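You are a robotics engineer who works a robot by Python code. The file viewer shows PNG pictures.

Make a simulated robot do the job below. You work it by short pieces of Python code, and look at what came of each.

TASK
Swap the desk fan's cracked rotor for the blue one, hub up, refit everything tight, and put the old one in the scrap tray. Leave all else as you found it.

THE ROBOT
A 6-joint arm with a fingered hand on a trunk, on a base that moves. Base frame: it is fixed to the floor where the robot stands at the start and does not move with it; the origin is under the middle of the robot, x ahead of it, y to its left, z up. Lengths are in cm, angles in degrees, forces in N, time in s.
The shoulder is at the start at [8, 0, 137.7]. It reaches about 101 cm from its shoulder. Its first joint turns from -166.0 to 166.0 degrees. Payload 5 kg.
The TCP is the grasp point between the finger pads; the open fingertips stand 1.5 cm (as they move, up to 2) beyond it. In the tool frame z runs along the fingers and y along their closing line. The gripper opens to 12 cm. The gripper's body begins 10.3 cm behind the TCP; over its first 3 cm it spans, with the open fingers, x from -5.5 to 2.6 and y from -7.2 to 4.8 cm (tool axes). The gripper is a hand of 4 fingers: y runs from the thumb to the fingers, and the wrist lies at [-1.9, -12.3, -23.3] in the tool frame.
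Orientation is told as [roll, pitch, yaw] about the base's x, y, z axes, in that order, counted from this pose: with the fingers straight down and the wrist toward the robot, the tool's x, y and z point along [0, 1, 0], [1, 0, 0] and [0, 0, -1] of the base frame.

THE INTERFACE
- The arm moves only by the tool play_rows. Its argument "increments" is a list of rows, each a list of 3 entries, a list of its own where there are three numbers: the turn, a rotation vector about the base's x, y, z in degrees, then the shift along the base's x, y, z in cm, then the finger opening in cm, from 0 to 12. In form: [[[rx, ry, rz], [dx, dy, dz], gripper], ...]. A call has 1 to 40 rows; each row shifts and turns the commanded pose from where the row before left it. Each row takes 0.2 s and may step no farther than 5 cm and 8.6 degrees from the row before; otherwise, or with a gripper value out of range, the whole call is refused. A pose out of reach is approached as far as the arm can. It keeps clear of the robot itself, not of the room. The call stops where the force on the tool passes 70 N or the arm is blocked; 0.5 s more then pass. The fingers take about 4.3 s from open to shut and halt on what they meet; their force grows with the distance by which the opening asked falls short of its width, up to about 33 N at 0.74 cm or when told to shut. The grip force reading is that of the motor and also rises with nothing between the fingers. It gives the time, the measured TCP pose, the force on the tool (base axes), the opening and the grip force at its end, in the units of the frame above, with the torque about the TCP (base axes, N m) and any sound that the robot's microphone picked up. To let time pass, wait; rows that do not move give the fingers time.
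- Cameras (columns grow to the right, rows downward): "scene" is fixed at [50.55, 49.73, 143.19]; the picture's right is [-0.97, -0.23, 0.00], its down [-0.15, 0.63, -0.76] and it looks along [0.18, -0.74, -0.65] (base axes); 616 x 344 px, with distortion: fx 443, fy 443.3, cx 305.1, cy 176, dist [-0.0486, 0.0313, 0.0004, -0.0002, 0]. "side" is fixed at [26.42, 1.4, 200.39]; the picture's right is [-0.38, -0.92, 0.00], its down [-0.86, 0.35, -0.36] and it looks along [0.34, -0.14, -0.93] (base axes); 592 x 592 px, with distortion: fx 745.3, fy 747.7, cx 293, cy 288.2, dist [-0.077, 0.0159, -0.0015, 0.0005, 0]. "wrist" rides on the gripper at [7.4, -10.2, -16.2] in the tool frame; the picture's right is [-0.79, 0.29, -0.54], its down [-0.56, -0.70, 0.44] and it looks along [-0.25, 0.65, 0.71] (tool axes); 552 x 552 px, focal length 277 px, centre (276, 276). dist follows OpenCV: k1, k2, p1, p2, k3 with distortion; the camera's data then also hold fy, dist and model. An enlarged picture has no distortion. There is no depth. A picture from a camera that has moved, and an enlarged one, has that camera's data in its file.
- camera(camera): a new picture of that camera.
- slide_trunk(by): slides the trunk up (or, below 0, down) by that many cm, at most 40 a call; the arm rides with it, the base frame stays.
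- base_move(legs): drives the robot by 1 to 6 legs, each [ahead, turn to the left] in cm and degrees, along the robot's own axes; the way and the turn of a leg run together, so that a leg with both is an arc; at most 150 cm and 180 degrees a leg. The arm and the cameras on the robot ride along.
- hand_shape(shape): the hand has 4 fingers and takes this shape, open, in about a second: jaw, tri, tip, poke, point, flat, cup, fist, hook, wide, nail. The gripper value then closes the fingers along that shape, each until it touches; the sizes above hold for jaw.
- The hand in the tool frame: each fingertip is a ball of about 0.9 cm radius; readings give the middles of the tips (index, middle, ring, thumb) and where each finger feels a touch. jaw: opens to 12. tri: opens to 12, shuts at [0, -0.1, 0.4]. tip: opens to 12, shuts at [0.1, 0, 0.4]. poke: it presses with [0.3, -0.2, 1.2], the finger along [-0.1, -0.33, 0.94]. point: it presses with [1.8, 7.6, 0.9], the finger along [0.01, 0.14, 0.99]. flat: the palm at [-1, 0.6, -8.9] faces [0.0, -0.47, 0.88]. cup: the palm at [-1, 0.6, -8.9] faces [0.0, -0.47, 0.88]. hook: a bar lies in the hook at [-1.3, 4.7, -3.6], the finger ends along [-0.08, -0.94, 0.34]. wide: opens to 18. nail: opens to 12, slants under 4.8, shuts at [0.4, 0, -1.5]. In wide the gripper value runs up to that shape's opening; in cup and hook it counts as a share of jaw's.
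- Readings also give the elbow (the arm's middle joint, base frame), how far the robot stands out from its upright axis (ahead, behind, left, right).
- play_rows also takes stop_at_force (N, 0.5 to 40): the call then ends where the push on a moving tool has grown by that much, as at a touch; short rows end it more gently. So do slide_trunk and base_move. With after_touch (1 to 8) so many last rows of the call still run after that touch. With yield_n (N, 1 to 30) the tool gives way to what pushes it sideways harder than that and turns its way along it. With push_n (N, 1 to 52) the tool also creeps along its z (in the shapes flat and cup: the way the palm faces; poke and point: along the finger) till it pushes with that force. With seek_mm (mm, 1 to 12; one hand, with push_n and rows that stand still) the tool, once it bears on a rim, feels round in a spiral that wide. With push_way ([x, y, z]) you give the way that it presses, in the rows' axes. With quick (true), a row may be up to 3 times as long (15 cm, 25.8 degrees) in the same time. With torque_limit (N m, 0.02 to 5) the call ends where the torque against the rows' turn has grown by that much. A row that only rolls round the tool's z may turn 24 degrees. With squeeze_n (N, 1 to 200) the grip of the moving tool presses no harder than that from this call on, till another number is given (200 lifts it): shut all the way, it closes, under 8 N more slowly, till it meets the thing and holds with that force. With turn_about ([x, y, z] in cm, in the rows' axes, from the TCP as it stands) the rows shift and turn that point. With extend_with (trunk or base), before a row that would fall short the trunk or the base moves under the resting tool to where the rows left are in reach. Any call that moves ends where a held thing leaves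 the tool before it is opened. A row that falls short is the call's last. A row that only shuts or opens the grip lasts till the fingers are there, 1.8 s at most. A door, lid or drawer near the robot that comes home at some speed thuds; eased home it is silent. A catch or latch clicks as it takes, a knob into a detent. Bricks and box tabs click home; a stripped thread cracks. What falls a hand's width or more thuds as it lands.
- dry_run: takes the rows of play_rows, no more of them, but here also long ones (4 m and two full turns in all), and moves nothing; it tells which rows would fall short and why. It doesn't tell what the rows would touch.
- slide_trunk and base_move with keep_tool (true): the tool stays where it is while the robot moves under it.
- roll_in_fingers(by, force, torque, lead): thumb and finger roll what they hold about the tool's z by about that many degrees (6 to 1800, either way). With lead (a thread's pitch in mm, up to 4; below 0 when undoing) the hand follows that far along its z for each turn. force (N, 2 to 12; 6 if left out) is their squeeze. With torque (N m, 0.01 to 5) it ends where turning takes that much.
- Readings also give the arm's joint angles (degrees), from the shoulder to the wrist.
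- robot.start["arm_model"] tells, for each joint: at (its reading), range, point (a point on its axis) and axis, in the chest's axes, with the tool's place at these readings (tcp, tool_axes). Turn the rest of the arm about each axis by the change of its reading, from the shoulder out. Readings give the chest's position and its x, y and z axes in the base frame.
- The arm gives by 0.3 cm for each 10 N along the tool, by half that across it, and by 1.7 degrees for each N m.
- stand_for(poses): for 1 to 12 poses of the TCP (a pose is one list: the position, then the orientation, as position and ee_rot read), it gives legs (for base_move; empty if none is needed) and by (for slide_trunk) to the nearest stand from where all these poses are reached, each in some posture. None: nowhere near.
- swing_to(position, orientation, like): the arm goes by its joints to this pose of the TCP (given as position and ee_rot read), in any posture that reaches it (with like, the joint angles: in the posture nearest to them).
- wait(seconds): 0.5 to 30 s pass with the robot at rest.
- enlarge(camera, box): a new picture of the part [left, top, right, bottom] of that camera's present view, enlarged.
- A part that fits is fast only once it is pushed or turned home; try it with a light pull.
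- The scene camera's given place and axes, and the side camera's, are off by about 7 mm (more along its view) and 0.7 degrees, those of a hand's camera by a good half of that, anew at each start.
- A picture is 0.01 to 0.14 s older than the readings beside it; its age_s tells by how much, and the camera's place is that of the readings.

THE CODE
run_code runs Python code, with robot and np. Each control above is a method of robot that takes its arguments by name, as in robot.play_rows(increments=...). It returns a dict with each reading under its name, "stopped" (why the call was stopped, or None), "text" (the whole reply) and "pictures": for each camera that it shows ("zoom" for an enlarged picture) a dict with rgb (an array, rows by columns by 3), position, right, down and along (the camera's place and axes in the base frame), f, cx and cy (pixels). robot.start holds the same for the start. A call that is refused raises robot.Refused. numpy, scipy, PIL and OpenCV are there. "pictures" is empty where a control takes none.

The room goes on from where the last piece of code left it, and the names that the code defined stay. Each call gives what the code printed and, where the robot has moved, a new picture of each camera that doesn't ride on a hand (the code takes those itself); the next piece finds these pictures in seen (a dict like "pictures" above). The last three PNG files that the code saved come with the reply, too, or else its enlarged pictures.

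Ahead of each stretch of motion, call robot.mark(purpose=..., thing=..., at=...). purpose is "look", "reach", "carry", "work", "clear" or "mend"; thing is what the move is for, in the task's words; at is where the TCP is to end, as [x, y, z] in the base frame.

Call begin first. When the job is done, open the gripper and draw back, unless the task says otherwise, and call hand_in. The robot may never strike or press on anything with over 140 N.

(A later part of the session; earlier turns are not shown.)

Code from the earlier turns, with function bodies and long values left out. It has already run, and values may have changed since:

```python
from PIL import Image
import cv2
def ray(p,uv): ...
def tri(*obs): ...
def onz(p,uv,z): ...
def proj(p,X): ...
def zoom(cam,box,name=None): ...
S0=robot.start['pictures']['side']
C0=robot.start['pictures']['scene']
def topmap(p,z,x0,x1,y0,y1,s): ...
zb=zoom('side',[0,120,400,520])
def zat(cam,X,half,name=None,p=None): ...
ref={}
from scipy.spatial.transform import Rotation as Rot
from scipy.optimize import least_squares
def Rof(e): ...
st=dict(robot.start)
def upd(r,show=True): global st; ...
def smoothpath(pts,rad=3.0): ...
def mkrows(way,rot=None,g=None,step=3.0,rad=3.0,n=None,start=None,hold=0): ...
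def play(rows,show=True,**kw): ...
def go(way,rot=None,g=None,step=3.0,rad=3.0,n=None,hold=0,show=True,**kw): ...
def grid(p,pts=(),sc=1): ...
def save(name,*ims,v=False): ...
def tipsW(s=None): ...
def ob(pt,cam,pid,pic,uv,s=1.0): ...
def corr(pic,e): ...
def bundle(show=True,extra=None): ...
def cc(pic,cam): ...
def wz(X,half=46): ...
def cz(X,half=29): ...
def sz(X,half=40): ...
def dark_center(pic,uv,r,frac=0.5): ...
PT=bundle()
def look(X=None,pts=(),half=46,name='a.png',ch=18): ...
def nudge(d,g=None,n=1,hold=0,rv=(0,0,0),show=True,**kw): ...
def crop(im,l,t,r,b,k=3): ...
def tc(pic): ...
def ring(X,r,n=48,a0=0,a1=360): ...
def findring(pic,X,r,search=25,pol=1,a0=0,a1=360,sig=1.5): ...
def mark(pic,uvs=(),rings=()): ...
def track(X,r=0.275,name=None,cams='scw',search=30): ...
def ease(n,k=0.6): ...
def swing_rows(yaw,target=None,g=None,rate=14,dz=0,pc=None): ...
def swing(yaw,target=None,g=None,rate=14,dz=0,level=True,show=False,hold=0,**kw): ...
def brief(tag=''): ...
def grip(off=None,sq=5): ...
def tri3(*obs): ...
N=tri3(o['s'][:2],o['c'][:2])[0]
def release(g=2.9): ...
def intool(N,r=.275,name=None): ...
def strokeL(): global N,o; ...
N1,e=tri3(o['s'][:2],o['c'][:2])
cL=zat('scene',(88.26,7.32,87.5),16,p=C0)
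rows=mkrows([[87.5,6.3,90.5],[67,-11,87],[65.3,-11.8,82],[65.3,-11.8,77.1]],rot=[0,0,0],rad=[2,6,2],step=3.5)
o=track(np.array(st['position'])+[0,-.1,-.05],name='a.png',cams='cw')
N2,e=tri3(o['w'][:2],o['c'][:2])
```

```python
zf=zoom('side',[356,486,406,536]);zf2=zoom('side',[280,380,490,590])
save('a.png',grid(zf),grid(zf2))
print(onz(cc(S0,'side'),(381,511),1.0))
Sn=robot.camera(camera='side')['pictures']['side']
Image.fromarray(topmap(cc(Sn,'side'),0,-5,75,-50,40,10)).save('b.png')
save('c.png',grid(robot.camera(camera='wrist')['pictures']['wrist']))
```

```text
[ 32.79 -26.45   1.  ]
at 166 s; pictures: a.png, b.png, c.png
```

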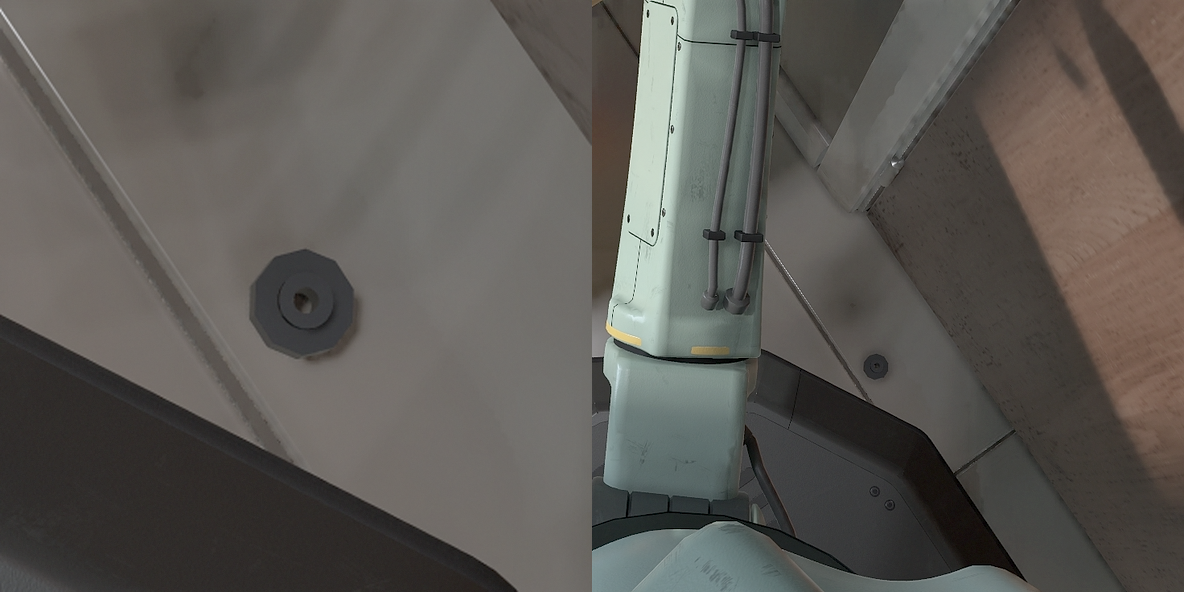

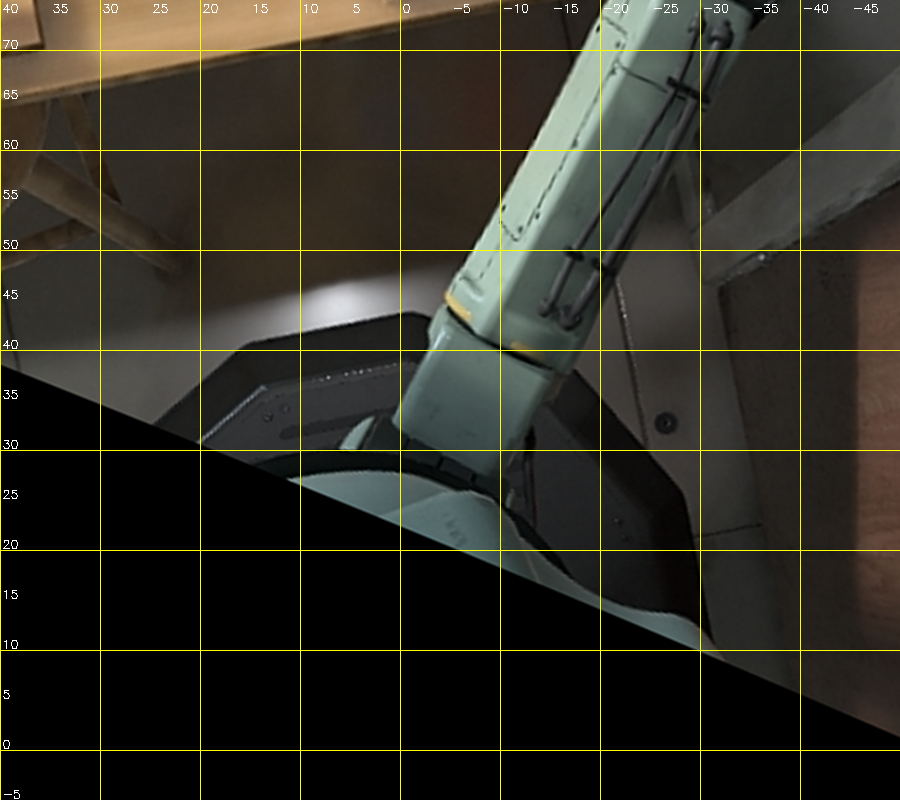

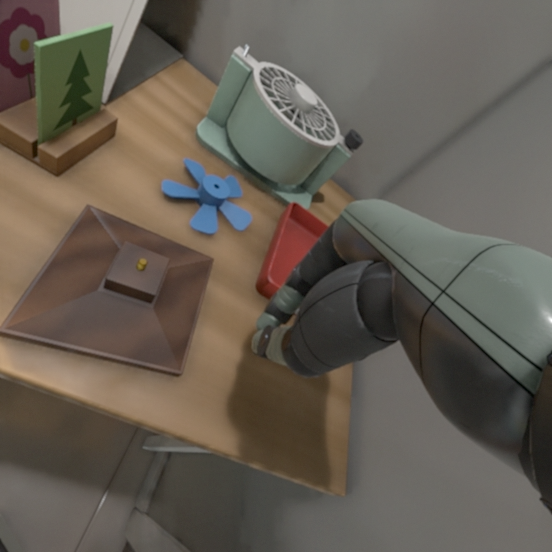

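```python
za=zoom('side',[190,20,330,160]);zc=zoom('scene',[0,0,330,184])
save('a.png',(255*np.clip((za['rgb']/255.-.15)/.35,0,1)).astype(np.uint8),(255*np.clip((zc['rgb']/255.-.15)/.4,0,1)).astype(np.uint8))
o=track(PT['R'],cams='sc',name='b.png');NR,e=tri3(o['s'][:2],o['c'][:2]);print(NR,e)
```

```text
[92.33633267 -8.25335237 85.77526609] 0.016964630362052712
at 166 s; pictures: a.png, b.png
```

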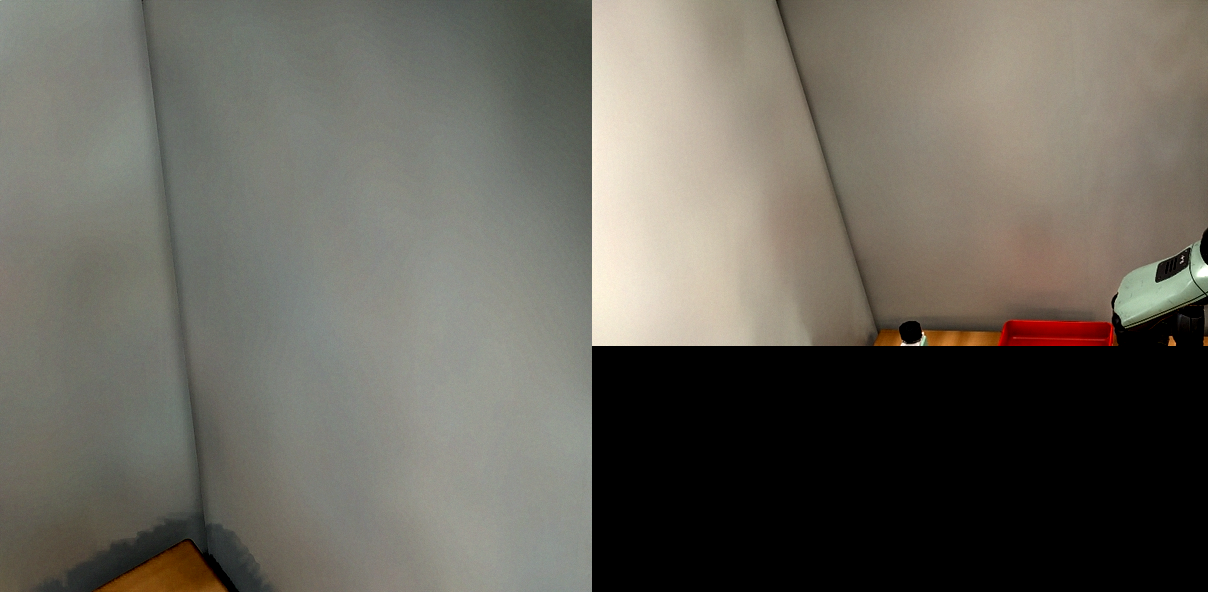

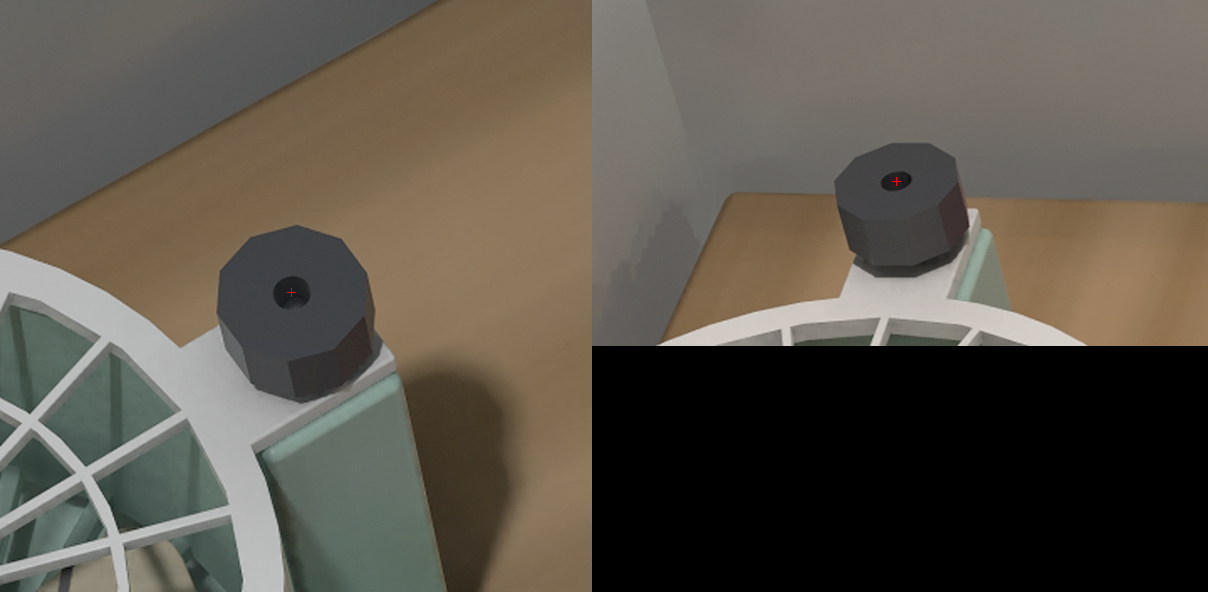

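```python
def vline(obs):
    A=[];b=[]
    for p,uv in obs:
        o_,d=ray(p,uv);n=np.array([-d[1],d[0]]);n/=np.linalg.norm(n);A.append(n);b.append(n@o_[:2])
    return np.linalg.lstsq(np.array(A),np.array(b),rcond=None)[0]
corner=vline([(cc(za,'side'),(143,2)),(cc(za,'side'),(200,490)),(cc(zc,'scene'),(187,2)),(cc(zc,'scene'),(268,270))]);print(corner)
U=np.array([np.cos(np.radians(11)),np.sin(np.radians(11))]);Vv=np.array([-U[1],U[0]])
def wall(X): d=np.array(X)[...,:2]-corner;return -d@U,d@Vv   # distance from back wall, right wall
print('table corner',wall(PT['tc']),'NR',wall(NR),'floor nut',wall([32.8,-26.5]))
AM=robot.start['arm_model']
def fk(q,cp=None,ca=None):
    cp=np.array(st['chest position'] if cp is None else cp);ca=np.array(st['chest axes'] if ca is None else ca).T
    Rm=np.eye(3);t=np.zeros(3);pts=[];axs=[]
    for i in range(7):
        p=np.array(AM['point'][i]);a=np.array(AM['axis'][i]);pts.append(cp+ca@(Rm@p+t));axs.append(ca@Rm@a)
        if np.linalg.norm(a)>0.5:
            Ri=Rot.from_rotvec(a/np.linalg.norm(a)*(q[i]-AM['at'][i]),degrees=True).as_matrix();t=t+Rm@(p-Ri@p);Rm=Rm@Ri
    return cp+ca@(Rm@np.array(AM['tcp'])+t),ca@Rm@np.array(AM['tool_axes']).T,np.array(pts),np.array(axs)
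idx=[0,1,3,4,5,6];lo=np.array(AM['range'])[idx,0];hi=np.array(AM['range'])[idx,1]
def ik(p,Rt,q0=None,cp=None,ca=None):
    q0=np.array(st['joint angles'] if q0 is None else q0,float)
    def f(x):
        q=np.zeros(7);q[idx]=x;a,b,_,_=fk(q,cp,ca);return np.r_[a-p,30*Rot.from_matrix(b@Rt.T).as_rotvec()]
    s=least_squares(f,np.clip(q0[idx],lo+.01,hi-.01),bounds=(lo,hi));q=np.zeros(7);q[idx]=s.x;return q,np.linalg.norm(s.fun)
print(fk(st['joint angles'])[0],st['position'])
for yaw in (-65,-55,-30,0,15,25,30):
    q,e=ik(NR,Rof([0,0,yaw]));_,Rt,pts,axs=fk(q)
    print(yaw,q.round(),round(e,2),'wrist',np.round(wall(pts[5]),1),'elbow',np.round(wall(pts[3]),1),'cam',np.round(wall(NR+Rt@[7.4,-10.2,-16.2]),1),'ring',np.round(wall(NR+Rt@[-6,7.5,-7]),1))
im=grid(cc(Sn,'side'));_,_,pts,axs=fk(st['joint angles'])
zz=cc(zoom('side',[220,240,400,420]),'side');save('a.png',grid(zz,[pts[5]+k*axs[5] for k in (-6,-4,-2,0,2,4,6)]+[np.array(st['position'])+Rof(st['ee_rot'])@[7.4,-10.2,-16.2]]))
```

```text
[105.20573274 -19.6435739 ]
table corner (np.float64(44.88201808334551), np.float64(1.3937759958021563)) NR (np.float64(10.459596216093876), np.float64(13.636548377460358)) floor nut (np.float64(72.38370327557233), np.float64(7.085210879359555))
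[ 65.63455964 -11.85162355  80.42293492] [65.69, -11.68, 80.34]
-65 [ 11.  44.   0.  50. -34. -78.  67.] 0.0 wrist [15.3 25.1] elbow [48.8 31.9] cam [ 5.7 25.3] ring [14.5  4.9]
-55 [ 13.  40.   0.  56. -30. -75.  56.] 0.0 wrist [17.2 24.1] elbow [50.6 31.6] cam [ 7.8 26. ] ring [12.9  4.3]
-30 [ 17.  35.   0.  65. -15. -67.  26.] 0.0 wrist [21.  20.2] elbow [53.6 30.2] cam [13.3 25.9] ring [8.7 4.2]
0 [ 23.  36.   0.  64.   8. -64. -13.] 0.0 wrist [22.9 14.1] elbow [54.3 27.5] cam [19.1 22.8] ring [4.2 6.3]
15 [ 26.  39.   0.  59.  19. -66. -33.] 0.0 wrist [22.6 10.8] elbow [53.4 25.7] cam [21.2 20.3] ring [2.6 8.2]
25 [ 27.  42.   0.  53.  25. -68. -45.] 0.0 wrist [21.9  8.8] elbow [52.4 24.4] cam [22.1 18.3] ring [1.7 9.6]
30 [ 28.  44.   0.  50.  28. -69. -51.] 0.0 wrist [21.4  7.8] elbow [51.7 23.7] cam [22.5 17.3] ring [ 1.4 10.4]
at 166 s; pictures: a.png
```

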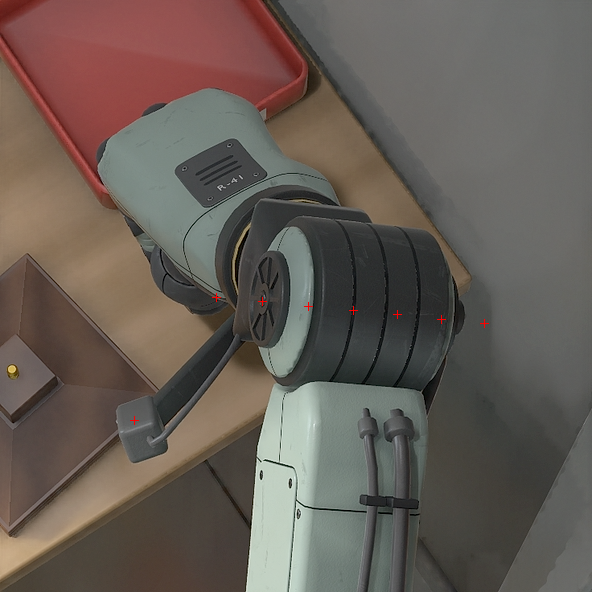

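```python
robot.mark(purpose='reach',thing="fan guard's right thumb nut",at=NR.round(1).tolist())
go([[67,-11.5,86],[75,-10,90]],rot=[0,0,-15],g=4,step=3.5,show=False,squeeze_n=200);brief()
upd(robot.hand_shape(shape='tri'))
go([[90,-8.4,91],NR+[0,0,2.6]],rot=[0,0,-72],g=3.2,n=14,rad=2,hold=2)
o=track(NR,name='a.png');print(onz(tc(o['w'][3]),o['w'][1],st['position'][2]-NR[2]))
```

```text
167.9 [74.95, -10.08, 89.87] [0.1, 0.1, -15.3] F [0.1, -0.1, 0.2] T [0.01, 0.05, -0.01] w 4.13 0.0 [-0.01, 3.07, 0.53] [0.02, -3.04, 0.38] 
t: 168.8
position: [74.93, -10.08, 89.85]
ee_rot: [0.1, 0.0, -15.2]
ft_force: [-0.4, 0.2, 0.1]
wrist_torque: [0.01, 0.01, 0.01]
width: 11.2
grasp_force: 0.0
shape: tri
fingertips: [[1.06, 6.77, 0.44], [-1.08, 6.37, 0.5], [-3.3, -0.8, -6.46], [-0.01, -6.94, 0.28]]
joint angles: [26.2, 12.6, 0.0, 108.7, 0.2, -84.3, -0.1]
t: 172.1
position: [92.34, -8.24, 88.63]
ee_rot: [-0.1, 0.1, -71.8]
ft_force: [-0.1, -0.2, 0.1]
mean force: [0.0, 0.33, -0.1]
wrist_torque: [-0.01, 0.0, 0.01]
width: 3.27
grasp_force: 0.0
shape: tri
fingertips: [[1.08, 2.49, 0.51], [-1.13, 2.51, 0.39], [-3.3, -0.8, -6.46], [0.04, -2.57, 0.26]]
joint angles: [10.8, 46.6, 0.0, 48.9, -35.1, -83.9, 72.2]
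joints allow a turn about the tool's z of: [10.0, -120.0]
[-0.25  0.08  2.85]
at 172 s; pictures: scene, side, a.png
```

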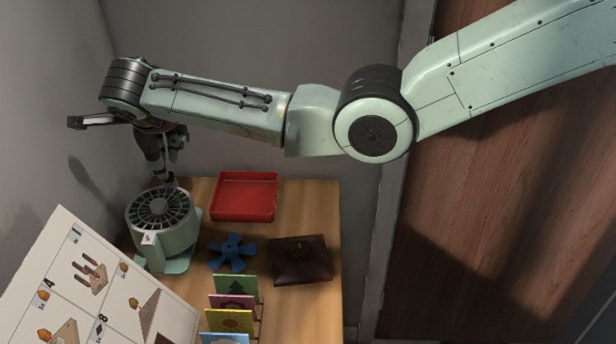

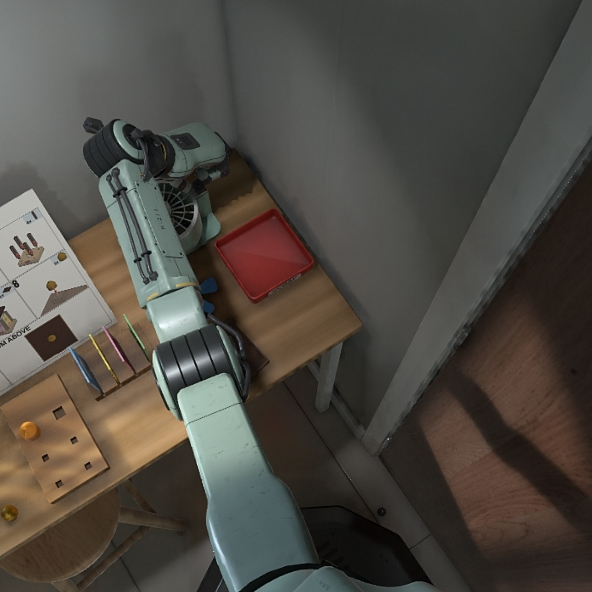

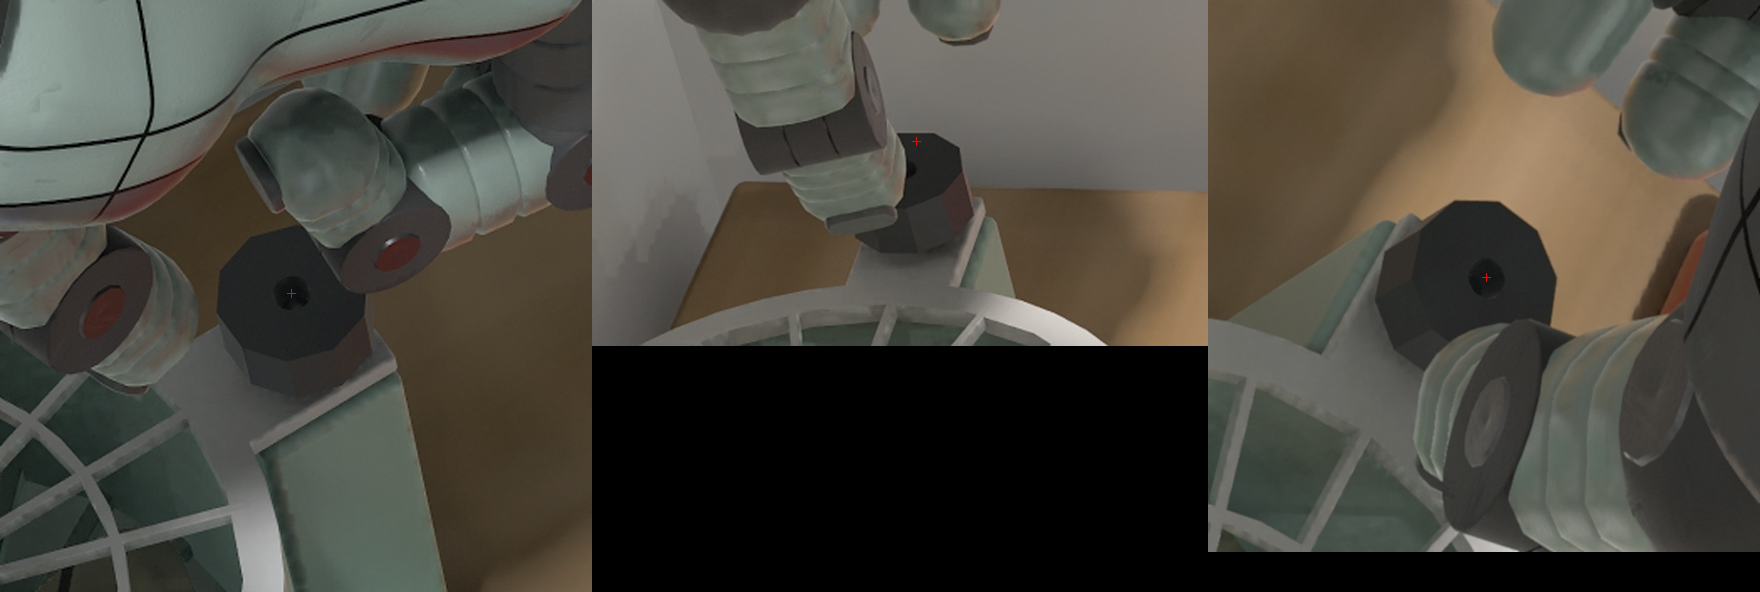

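```python
ob('R2','wrist',4,o['w'][3],o['w'][1]);ob('R2','side',0,o['s'][3],o['s'][1],1.5)
PC=np.array([0.0,0.13,0.0])
d=Rof(st['ee_rot'])@np.array([-0.2,-0.08,0]);d[2]=-2.75
go([np.array(st['position'])+d],step=1.2,show=False);brief('down')
off,q=intool(NR,name='a.png');print(off,q)
assert q>0.2 and np.abs(off[:2]).max()<0.5
grip(off,sq=6);print(st['text'])
w,c=look(name='b.png');print(intool(NR))
```

```text
down 173.3 [92.29, -8.13, 85.9] [0.0, 0.1, -71.8] F [-0.3, 0.1, 2.0] T [0.07, 0.03, -0.02] w 3.24 0.0 [1.08, 2.49, 0.51] [0.04, -2.57, 0.26] 
[-0.11  0.05  0.12] 0.2794529467670674
t: 174.2
position: [92.16, -8.03, 85.94]
ee_rot: [0.2, 0.2, -71.8]
ft_force: [0.8, -1.5, 4.2]
wrist_torque: [0.09, 0.01, 0.04]
width: 1.55
grasp_force: 0.1
shape: tri
fingertips: [[1.07, 1.68, 0.49], [-1.17, 1.54, 0.41], [-3.3, -0.8, -6.46], [0.05, -2.05, 0.42]]
touch: [[0.76, 0.97, 0.45], [-0.76, 0.93, 0.56], -, [0.41, -2.41, 1.52]]
joint angles: [10.9, 46.3, 0.0, 45.1, -35.1, -80.3, 74.5]
elbow: [52.25, 3.11, 112.15]
joints allow a turn about the tool's z of: [10.0, -120.0]
trunk travel left (down, up): [-65.6, 18.4]
robot x, y, heading: [12.6, 1.36, 11.1]
stands out: [84.0, 29.6, 33.8, 33.8]
chest position: [12.4, 1.19, 137.68]
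chest axes: [[0.9817, 0.1907, 0.0003], [-0.1907, 0.9817, 0.0], [-0.0003, 0.0, 1.0]]
(array([-0.11,  0.21,  0.16]), 0.24553581903688415)
at 174 s; pictures: scene, side, a.png, b.png
```

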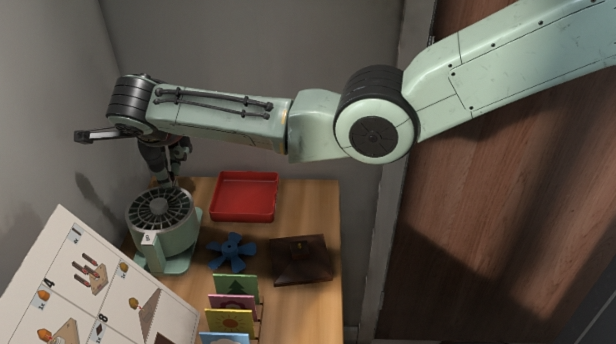

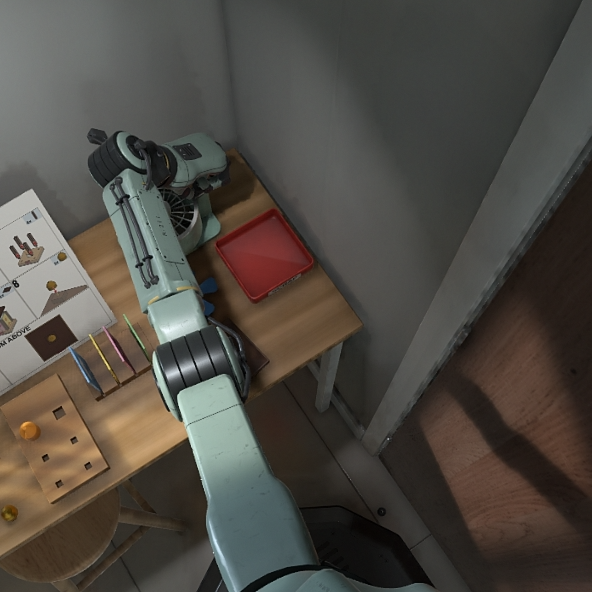

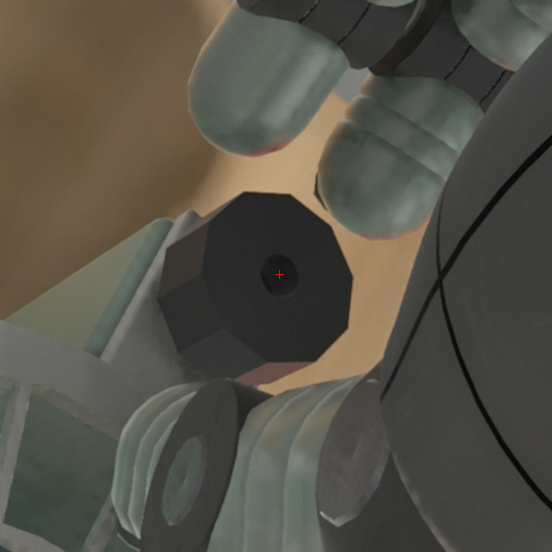

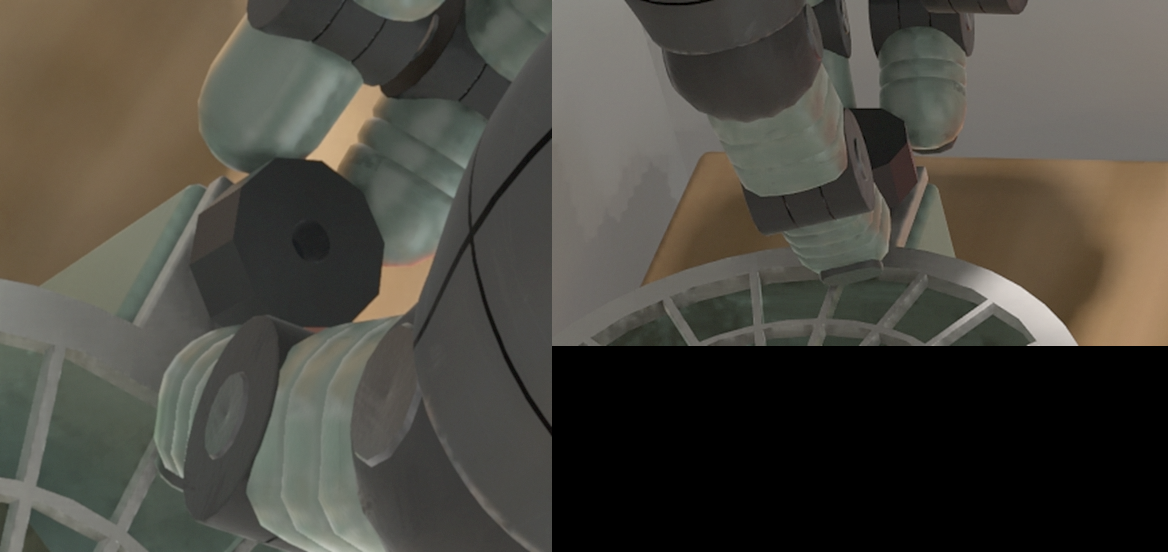

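```python
nudge([0,0,0.2],hold=3,show=False);print(st['text'])
w,c=look(name='b.png');print(intool(NR))
```

```text
t: 175.5
position: [92.09, -8.07, 85.98]
ee_rot: [-0.1, 0.3, -71.6]
ft_force: [3.3, -0.3, 1.1]
mean force: [2.24, 0.08, 1.54]
wrist_torque: [-0.01, -0.06, 0.03]
width: 1.36
grasp_force: 5.9
shape: tri
fingertips: [[1.1, 1.64, 0.53], [-1.11, 1.41, 0.45], [-3.3, -0.66, -7.53], [0.0, -1.86, 0.32]]
touch: [[0.76, 1.02, 0.48], [-0.74, 0.72, 0.44], -, [0.36, -1.22, 0.52]]
joint angles: [10.9, 46.1, 0.0, 45.5, -35.2, -80.5, 74.4]
elbow: [52.15, 2.59, 112.31]
joints allow a turn about the tool's z of: [10.0, -120.0]
trunk travel left (down, up): [-65.6, 18.4]
robot x, y, heading: [12.6, 1.36, 11.1]
stands out: [83.9, 29.6, 33.8, 33.8]
chest position: [12.6, 1.24, 137.67]
chest axes: [[0.9817, 0.1907, -0.0002], [-0.1907, 0.9817, 0.0], [0.0002, 0.0, 1.0]]
(array([-0.03,  0.17,  0.2 ]), 0.24786256494452522)
at 175 s; pictures: scene, side, b.png
```

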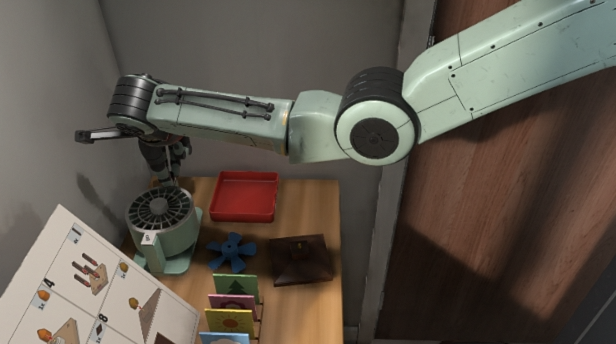

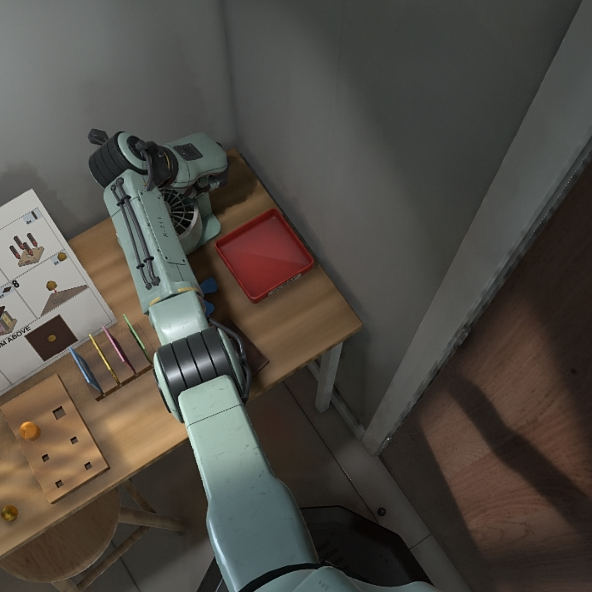

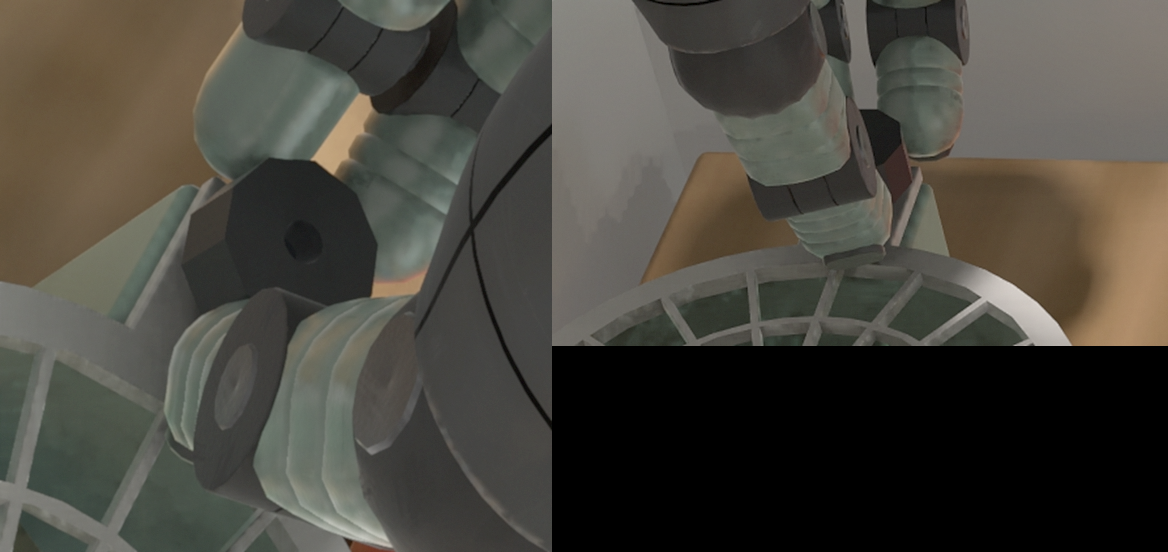

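```python
robot.mark(purpose='work',thing="fan guard's right thumb nut",at=[92.3,-8.3,86.1])
for i in range(4):
    nudge([0.04,0,0],rv=[0,0,3],n=1,show=False,turn_about=(Rof(st['ee_rot'])@PC).tolist());brief()
w,c=look(name='b.png')
```

```text
176.0 [92.07, -8.09, 85.98] [0.0, 0.0, -69.1] F [2.6, 1.6, -0.4] T [0.0, -0.04, -0.02] w 1.36 5.3 [1.1, 1.64, 0.53] [0.05, -1.84, 0.28] 
 176.5 [92.09, -8.1, 85.98] [0.0, 0.0, -66.1] F [1.1, 0.2, 0.8] T [-0.02, 0.0, -0.02] w 1.36 5.6 [1.1, 1.64, 0.53] [0.05, -1.84, 0.28] 
 176.9 [92.08, -8.11, 85.98] [-0.1, 0.1, -63.0] F [2.1, -0.1, -0.4] T [-0.05, -0.06, -0.02] w 1.36 6.6 [1.1, 1.64, 0.53] [0.05, -1.84, 0.28] 
 177.5 [92.28, -8.16, 85.95] [0.0, 0.1, -60.0] F [-1.7, -1.6, -0.5] T [-0.01, -0.02, 0.02] w 1.31 4.6 [1.1, 1.64, 0.53] [0.04, -1.88, 0.38]
at 177 s; pictures: scene, side, b.png
```

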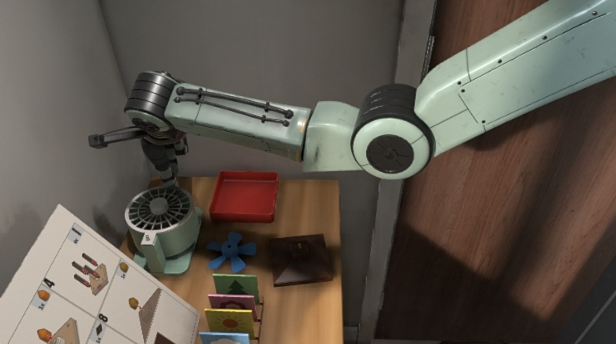

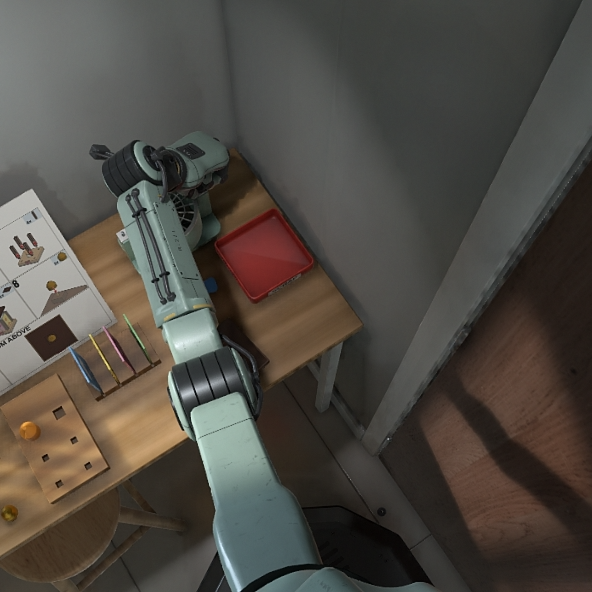

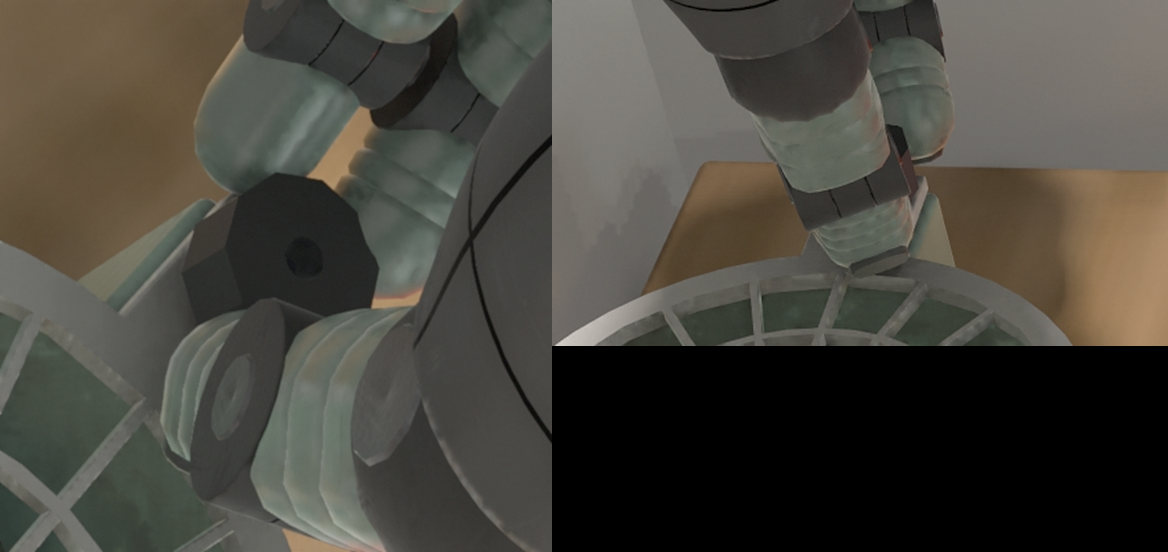

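```python
try:
    swing(25,rate=9,dz=0.0,level=False,yield_n=1.5)
except robot.Refused as e:
    print(e);swing(25,rate=9,dz=0.0,level=False)
print(st['text'])
o=track(NR,name='a.png');print(tri3(o['w'][:2],o['c'][:2]),onz(tc(o['w'][3]),o['w'][1],st['position'][2]-NR[2]))
```

```text
t: 179.9
position: [92.33, -8.31, 85.9]
ee_rot: [-0.7, -0.2, 25.3]
ft_force: [1.2, 1.0, -0.8]
wrist_torque: [0.03, -0.01, -0.03]
width: 1.43
grasp_force: 5.5
shape: tri
fingertips: [[1.1, 1.64, 0.53], [-1.11, 1.41, 0.45], [-3.35, -0.51, -7.67], [0.12, -1.77, 0.27]]
touch: [[0.71, 1.12, 0.45], [-0.63, 0.84, 0.36], -, [0.2, -1.05, 0.28]]
joint angles: [27.1, 41.2, 0.0, 54.7, 25.0, -68.0, -45.3]
elbow: [49.09, -5.49, 109.41]
joints allow a turn about the tool's z of: [110.0, -20.0]
trunk travel left (down, up): [-65.6, 18.4]
robot x, y, heading: [12.59, 1.36, 11.1]
stands out: [83.1, 29.6, 33.8, 35.0]
chest position: [12.62, 1.2, 137.67]
chest axes: [[0.9816, 0.1907, -0.0004], [-0.1907, 0.9816, 0.0004], [0.0004, -0.0003, 1.0]]
(array([92.3485798 , -8.22394541, 85.83385664]), 0.014741530593280186) [-0.01  0.13  0.12]
at 180 s; pictures: scene, side, a.png
```

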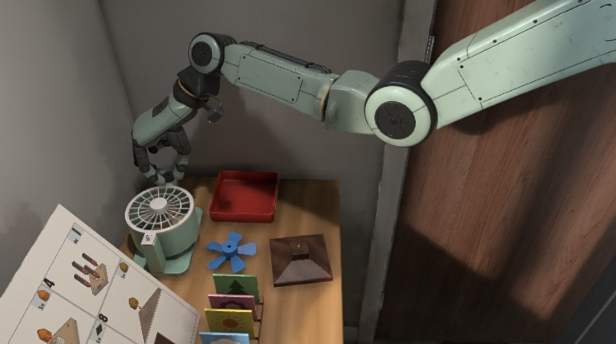

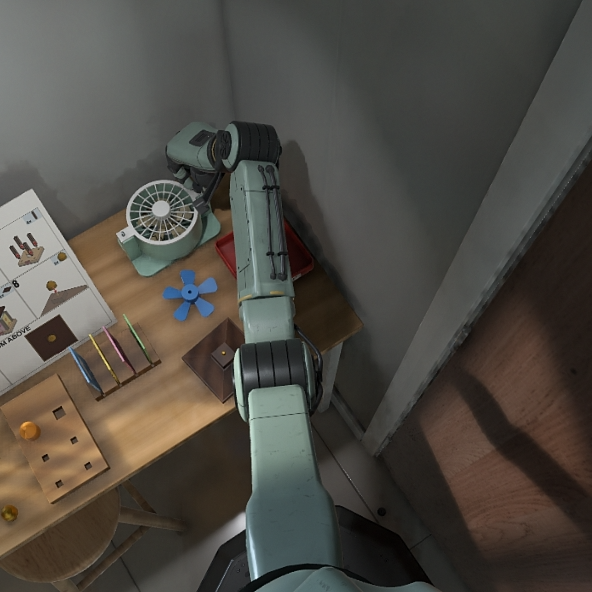

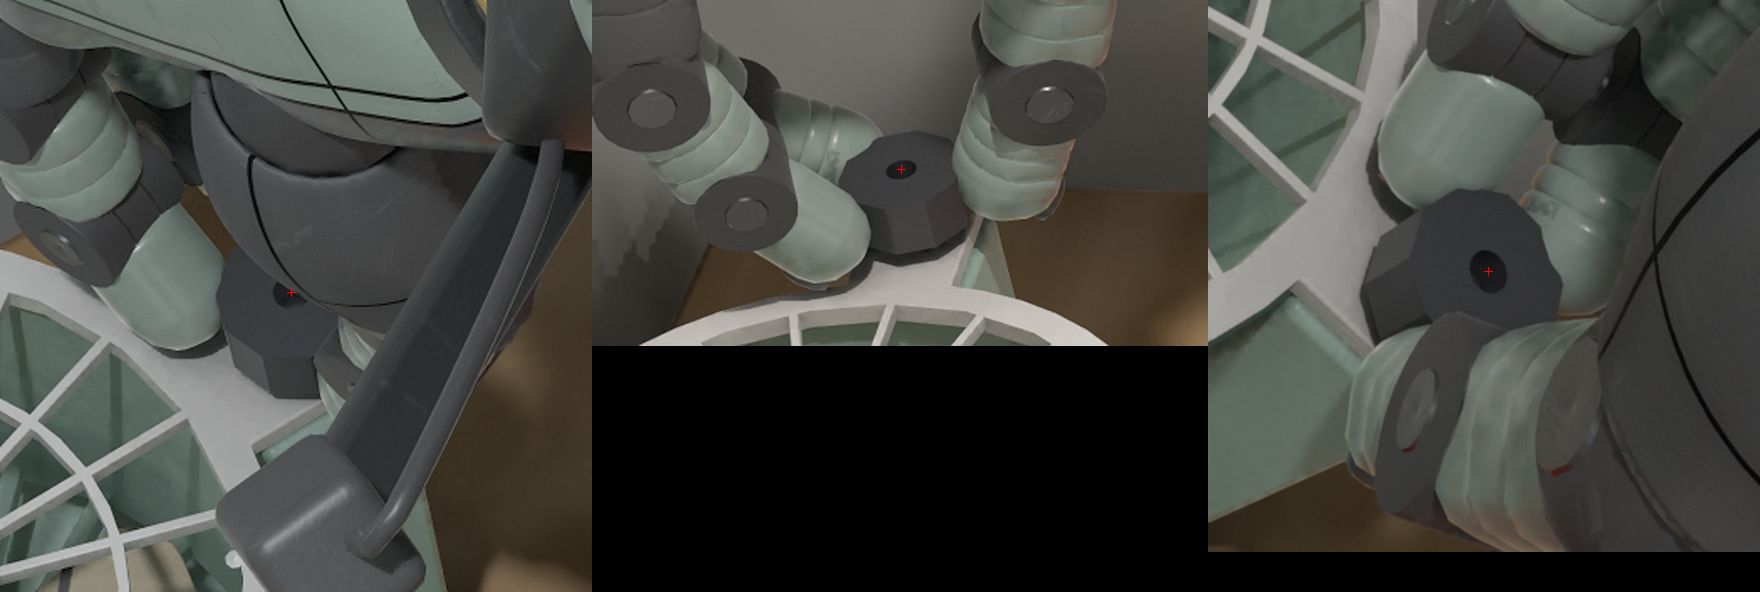

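```python
NR0=NR.copy();baseR=o['c'][3];uvR0=proj(cc(baseR,'scene'),NR0)
def gshift(a,b,box):
    l,t,r_,b_=box
    def e(p):
        g=np.log(cv2.GaussianBlur(p['rgb'].astype(np.float32).mean(2),(0,0),1)+8);return g-cv2.GaussianBlur(g,(0,0),4)
    A=e(a)[t:b_,l:r_];B=np.pad(e(b),25);m=cv2.matchTemplate(B[t:b_+50,l:r_+50],A,cv2.TM_CCOEFF_NORMED)
    i,j=np.unravel_index(m.argmax(),m.shape);i=min(max(i,1),49);j=min(max(j,1),49)
    sub=lambda a,b,c:0.5*(a-c)/(a-2*b+c)
    return np.array([j-25+sub(*m[i,j-1:j+2]),i-25+sub(*m[i-1:i+2,j])]),float(m.max())
def riseR(name=None):
    raw=cz(NR0,16);p=cc(raw,'scene');uv,q=findring(p,NR,.275,20);s,m=gshift(baseR,raw,(250,295,480,335))
    dz=proj(p,NR0+[0,0,1])-proj(p,NR0)
    if name: save(name,mark(p,[uv]))
    return (uv-s-uvR0)[1]/dz[1],s.round(1),round(q,2),round(m,2)
print(riseR())
def stroke(N,y0,y1,ztcp,gopen=2.6,sq=5,r=.275,dz=0.02,**kw):
    release(gopen);swing(y0,[N[0],N[1],ztcp],g=gopen,rate=13);assert not st['stopped']
    off,q=intool(N,r);assert q>0.18 and np.abs(off[:2]-PC[:2]).max()<0.5,(off,q)
    grip(off,sq);assert not st['stopped'];z0=st['position'][2];f0=st['ft_force']
    swing(y1,rate=9,dz=0,level=False,yield_n=1.5,**kw);brief('off %s z0 %s f0 %s\n  '%(off,z0,f0))
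nR=1
for i in range(5):
    stroke(NR,-72,25,86.02);nR+=1;assert not st['stopped']
    h=riseR('a.png');print('   rise',nR,h);NR[2]=NR0[2]+h[0]
```

```text
(np.float64(0.024759712060274), array([0., 0.]), 0.46, 1.0)
off [-0.17  0.08  0.13] z0 86.03 f0 [0.4, -0.4, 0.3]
   186.6 [92.3, -8.46, 85.96] [-0.9, -0.4, 24.8] F [2.0, 0.9, 0.0] T [0.03, -0.06, -0.04] w 1.35 5.5 [1.22, 1.75, 0.6] [0.04, -1.64, 0.28] 
   rise 2 (np.float64(0.132808592705921), array([0.7, 3.5]), 0.46, 0.96)
off [-0.17  0.1   0.08] z0 85.99 f0 [0.7, -0.7, 0.4]
   193.8 [92.19, -8.4, 85.92] [-0.4, 0.0, 24.9] F [2.5, -1.1, 0.5] T [0.01, -0.02, -0.02] w 1.35 5.0 [1.17, 1.62, 0.52] [0.14, -1.66, 0.43] 
   rise 3 (np.float64(0.14602642654593231), array([-0.2,  3.3]), 0.47, 0.98)
off [-0.26  0.23  0.18] z0 86.09 f0 [-0.1, -0.2, 2.8]
   200.8 [92.43, -8.42, 85.91] [-1.2, 0.2, 24.6] F [2.5, 0.5, 0.4] T [0.03, -0.03, -0.02] w 1.3 4.9 [1.22, 1.59, 0.47] [0.05, -1.95, 0.33] 
   rise 4 (np.float64(0.1562902357657253), array([6. , 2.7]), 0.47, 0.97)
off [-0.1   0.07  0.18] z0 86.25 f0 [0.8, -1.2, 1.0]
   208.0 [92.04, -8.28, 86.16] [-1.1, -0.1, 24.8] F [3.2, -1.0, -0.2] T [0.01, 0.0, 0.0] w 1.38 5.0 [1.11, 1.69, 0.48] [0.0, -1.71, 0.32] 
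   rise 5 (np.float64(0.18951892176200133), array([4.3, 3.3]), 0.47, 0.97)
off [-0.24  0.11  0.13] z0 85.97 f0 [-0.5, 1.3, -0.5]
   215.2 [92.09, -8.31, 86.01] [-1.2, -0.3, 24.8] F [3.7, -1.8, 0.5] T [-0.03, -0.07, -0.02] w 1.64 5.0 [1.04, 1.74, 0.52] [0.01, -1.68, 0.33] 
   rise 6 (np.float64(0.2122631468113788), array([4.6, 3.3]), 0.48, 0.98)
at 215 s; pictures: scene, side, a.png
```

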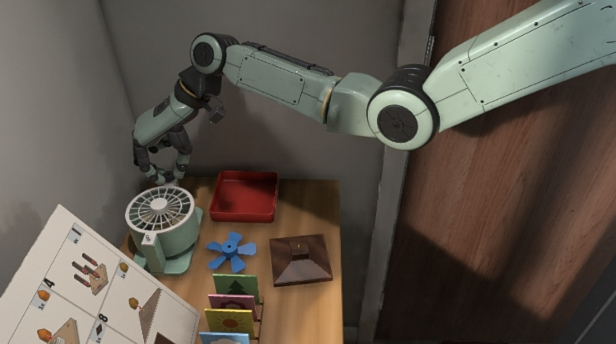

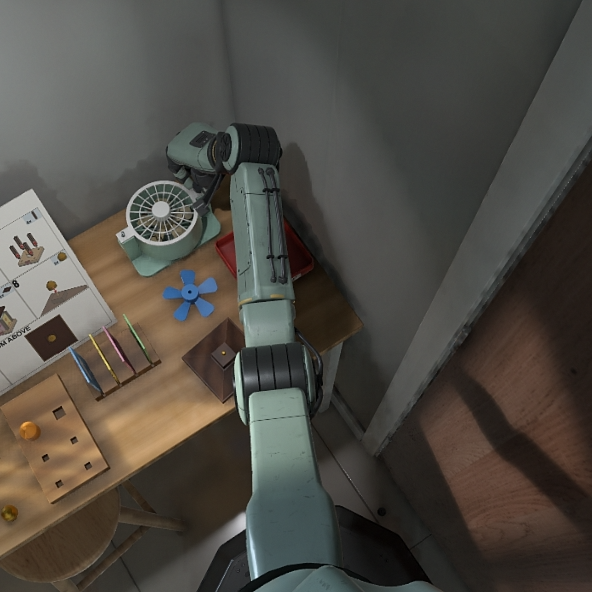

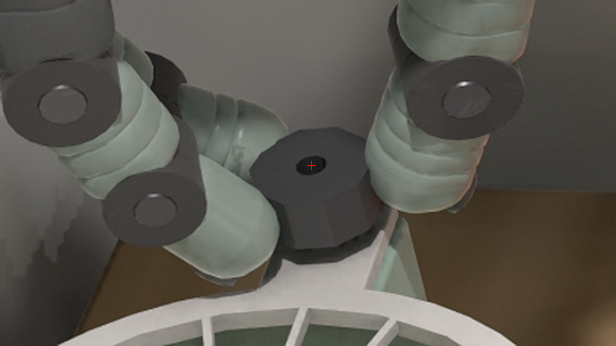

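```python
def stroke(N,y0,y1,ztcp,gopen=2.6,sq=5,r=.275,dpc=(0.09,0,0),rate=9,**kw):
    global PC
    release(gopen);swing(y0,[N[0],N[1],ztcp],g=gopen,rate=13);assert not st['stopped']
    off,q=intool(N,r);assert q>0.18 and np.abs(off[:2]-PC[:2]).max()<0.5,(off,q)
    grip(off,sq);assert not st['stopped'];z0=st['position'][2];f0=st['ft_force']
    P_=PC;PC=PC+dpc
    try: swing(y1,rate=rate,dz=0,level=False,yield_n=1.5,**kw)
    finally: PC=P_
    brief('off %s z0 %s f0 %s\n  '%(off,z0,f0))
NR[0]-=0.1;NR[2]=NR0[2]+0.13
for i in range(6):
    stroke(NR,-72,25,86.06,sq=4);nR+=1;assert not st['stopped']
    h=riseR('a.png');z=h[0]-h[1][1]/43;print('   rise',nR,round(z,3),h);NR[2]=NR0[2]+z
```

```text
off [-0.03  0.12  0.28] z0 86.15 f0 [-0.3, 0.3, 0.5]
   222.9 [92.25, -8.32, 86.23] [-1.1, -0.4, 25.2] F [1.1, 2.2, -0.4] T [0.02, 0.0, -0.02] w 1.42 3.5 [1.25, 1.48, 0.51] [0.02, -1.98, 0.42] 
   rise 7 0.155 (np.float64(0.2321877876882533), array([4.6, 3.3]), 0.48, 0.98)
off [-0.09  0.06  0.11] z0 86.17 f0 [0.0, 0.3, 0.2]
   230.2 [92.15, -8.42, 86.13] [-0.8, -0.1, 25.1] F [3.7, -0.6, 0.9] T [-0.01, -0.02, 0.02] w 1.57 3.9 [1.28, 1.68, 0.42] [0.04, -1.86, 0.3] 
   rise 8 0.177 (np.float64(0.2515840024645288), array([3.3, 3.2]), 0.49, 0.98)
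off [-0.23  0.14  0.18] z0 85.99 f0 [-0.1, -1.4, -0.6]
   237.4 [92.18, -8.44, 86.15] [-0.6, 0.5, 24.9] F [2.2, -3.3, -0.4] T [-0.02, -0.01, -0.02] w 1.53 4.2 [1.15, 1.67, 0.45] [-0.04, -1.81, 0.33] 
   rise 9 0.198 (np.float64(0.26986657640419714), array([4. , 3.1]), 0.49, 0.99)
off [0.01 0.12 0.07] z0 86.11 f0 [0.3, 1.4, -0.2]
   245.0 [92.03, -8.34, 86.02] [-0.9, -0.2, 24.6] F [2.5, -1.3, 0.9] T [0.01, -0.03, -0.04] w 1.5 4.0 [1.23, 1.67, 0.39] [-0.04, -1.77, 0.36] 
   rise 10 0.221 (np.float64(0.29288294035751294), array([4. , 3.1]), 0.49, 0.99)
off [-0.1   0.11  0.02] z0 86.32 f0 [-0.4, -1.7, 1.2]
   252.0 [92.22, -8.44, 86.18] [-0.5, 0.5, 25.2] F [1.5, -0.9, 0.9] T [0.0, -0.03, -0.04] w 1.52 4.2 [1.2, 1.69, 0.38] [-0.05, -1.72, 0.27] 
   rise 11 0.242 (np.float64(0.314056906779707), array([4. , 3.1]), 0.49, 0.98)
off [ 0.09 -0.11  0.11] z0 86.04 f0 [0.6, -0.2, 0.7]
   259.2 [92.2, -8.28, 86.23] [-1.2, 0.8, 24.8] F [-1.3, 1.6, 1.0] T [0.02, 0.04, 0.0] w 1.54 3.7 [1.15, 1.59, 0.49] [0.11, -1.81, 0.27] 
   rise 12 0.319 (np.float64(0.39144476017586427), array([4. , 3.1]), 0.47, 0.99)
at 259 s; pictures: scene, side, a.png
```

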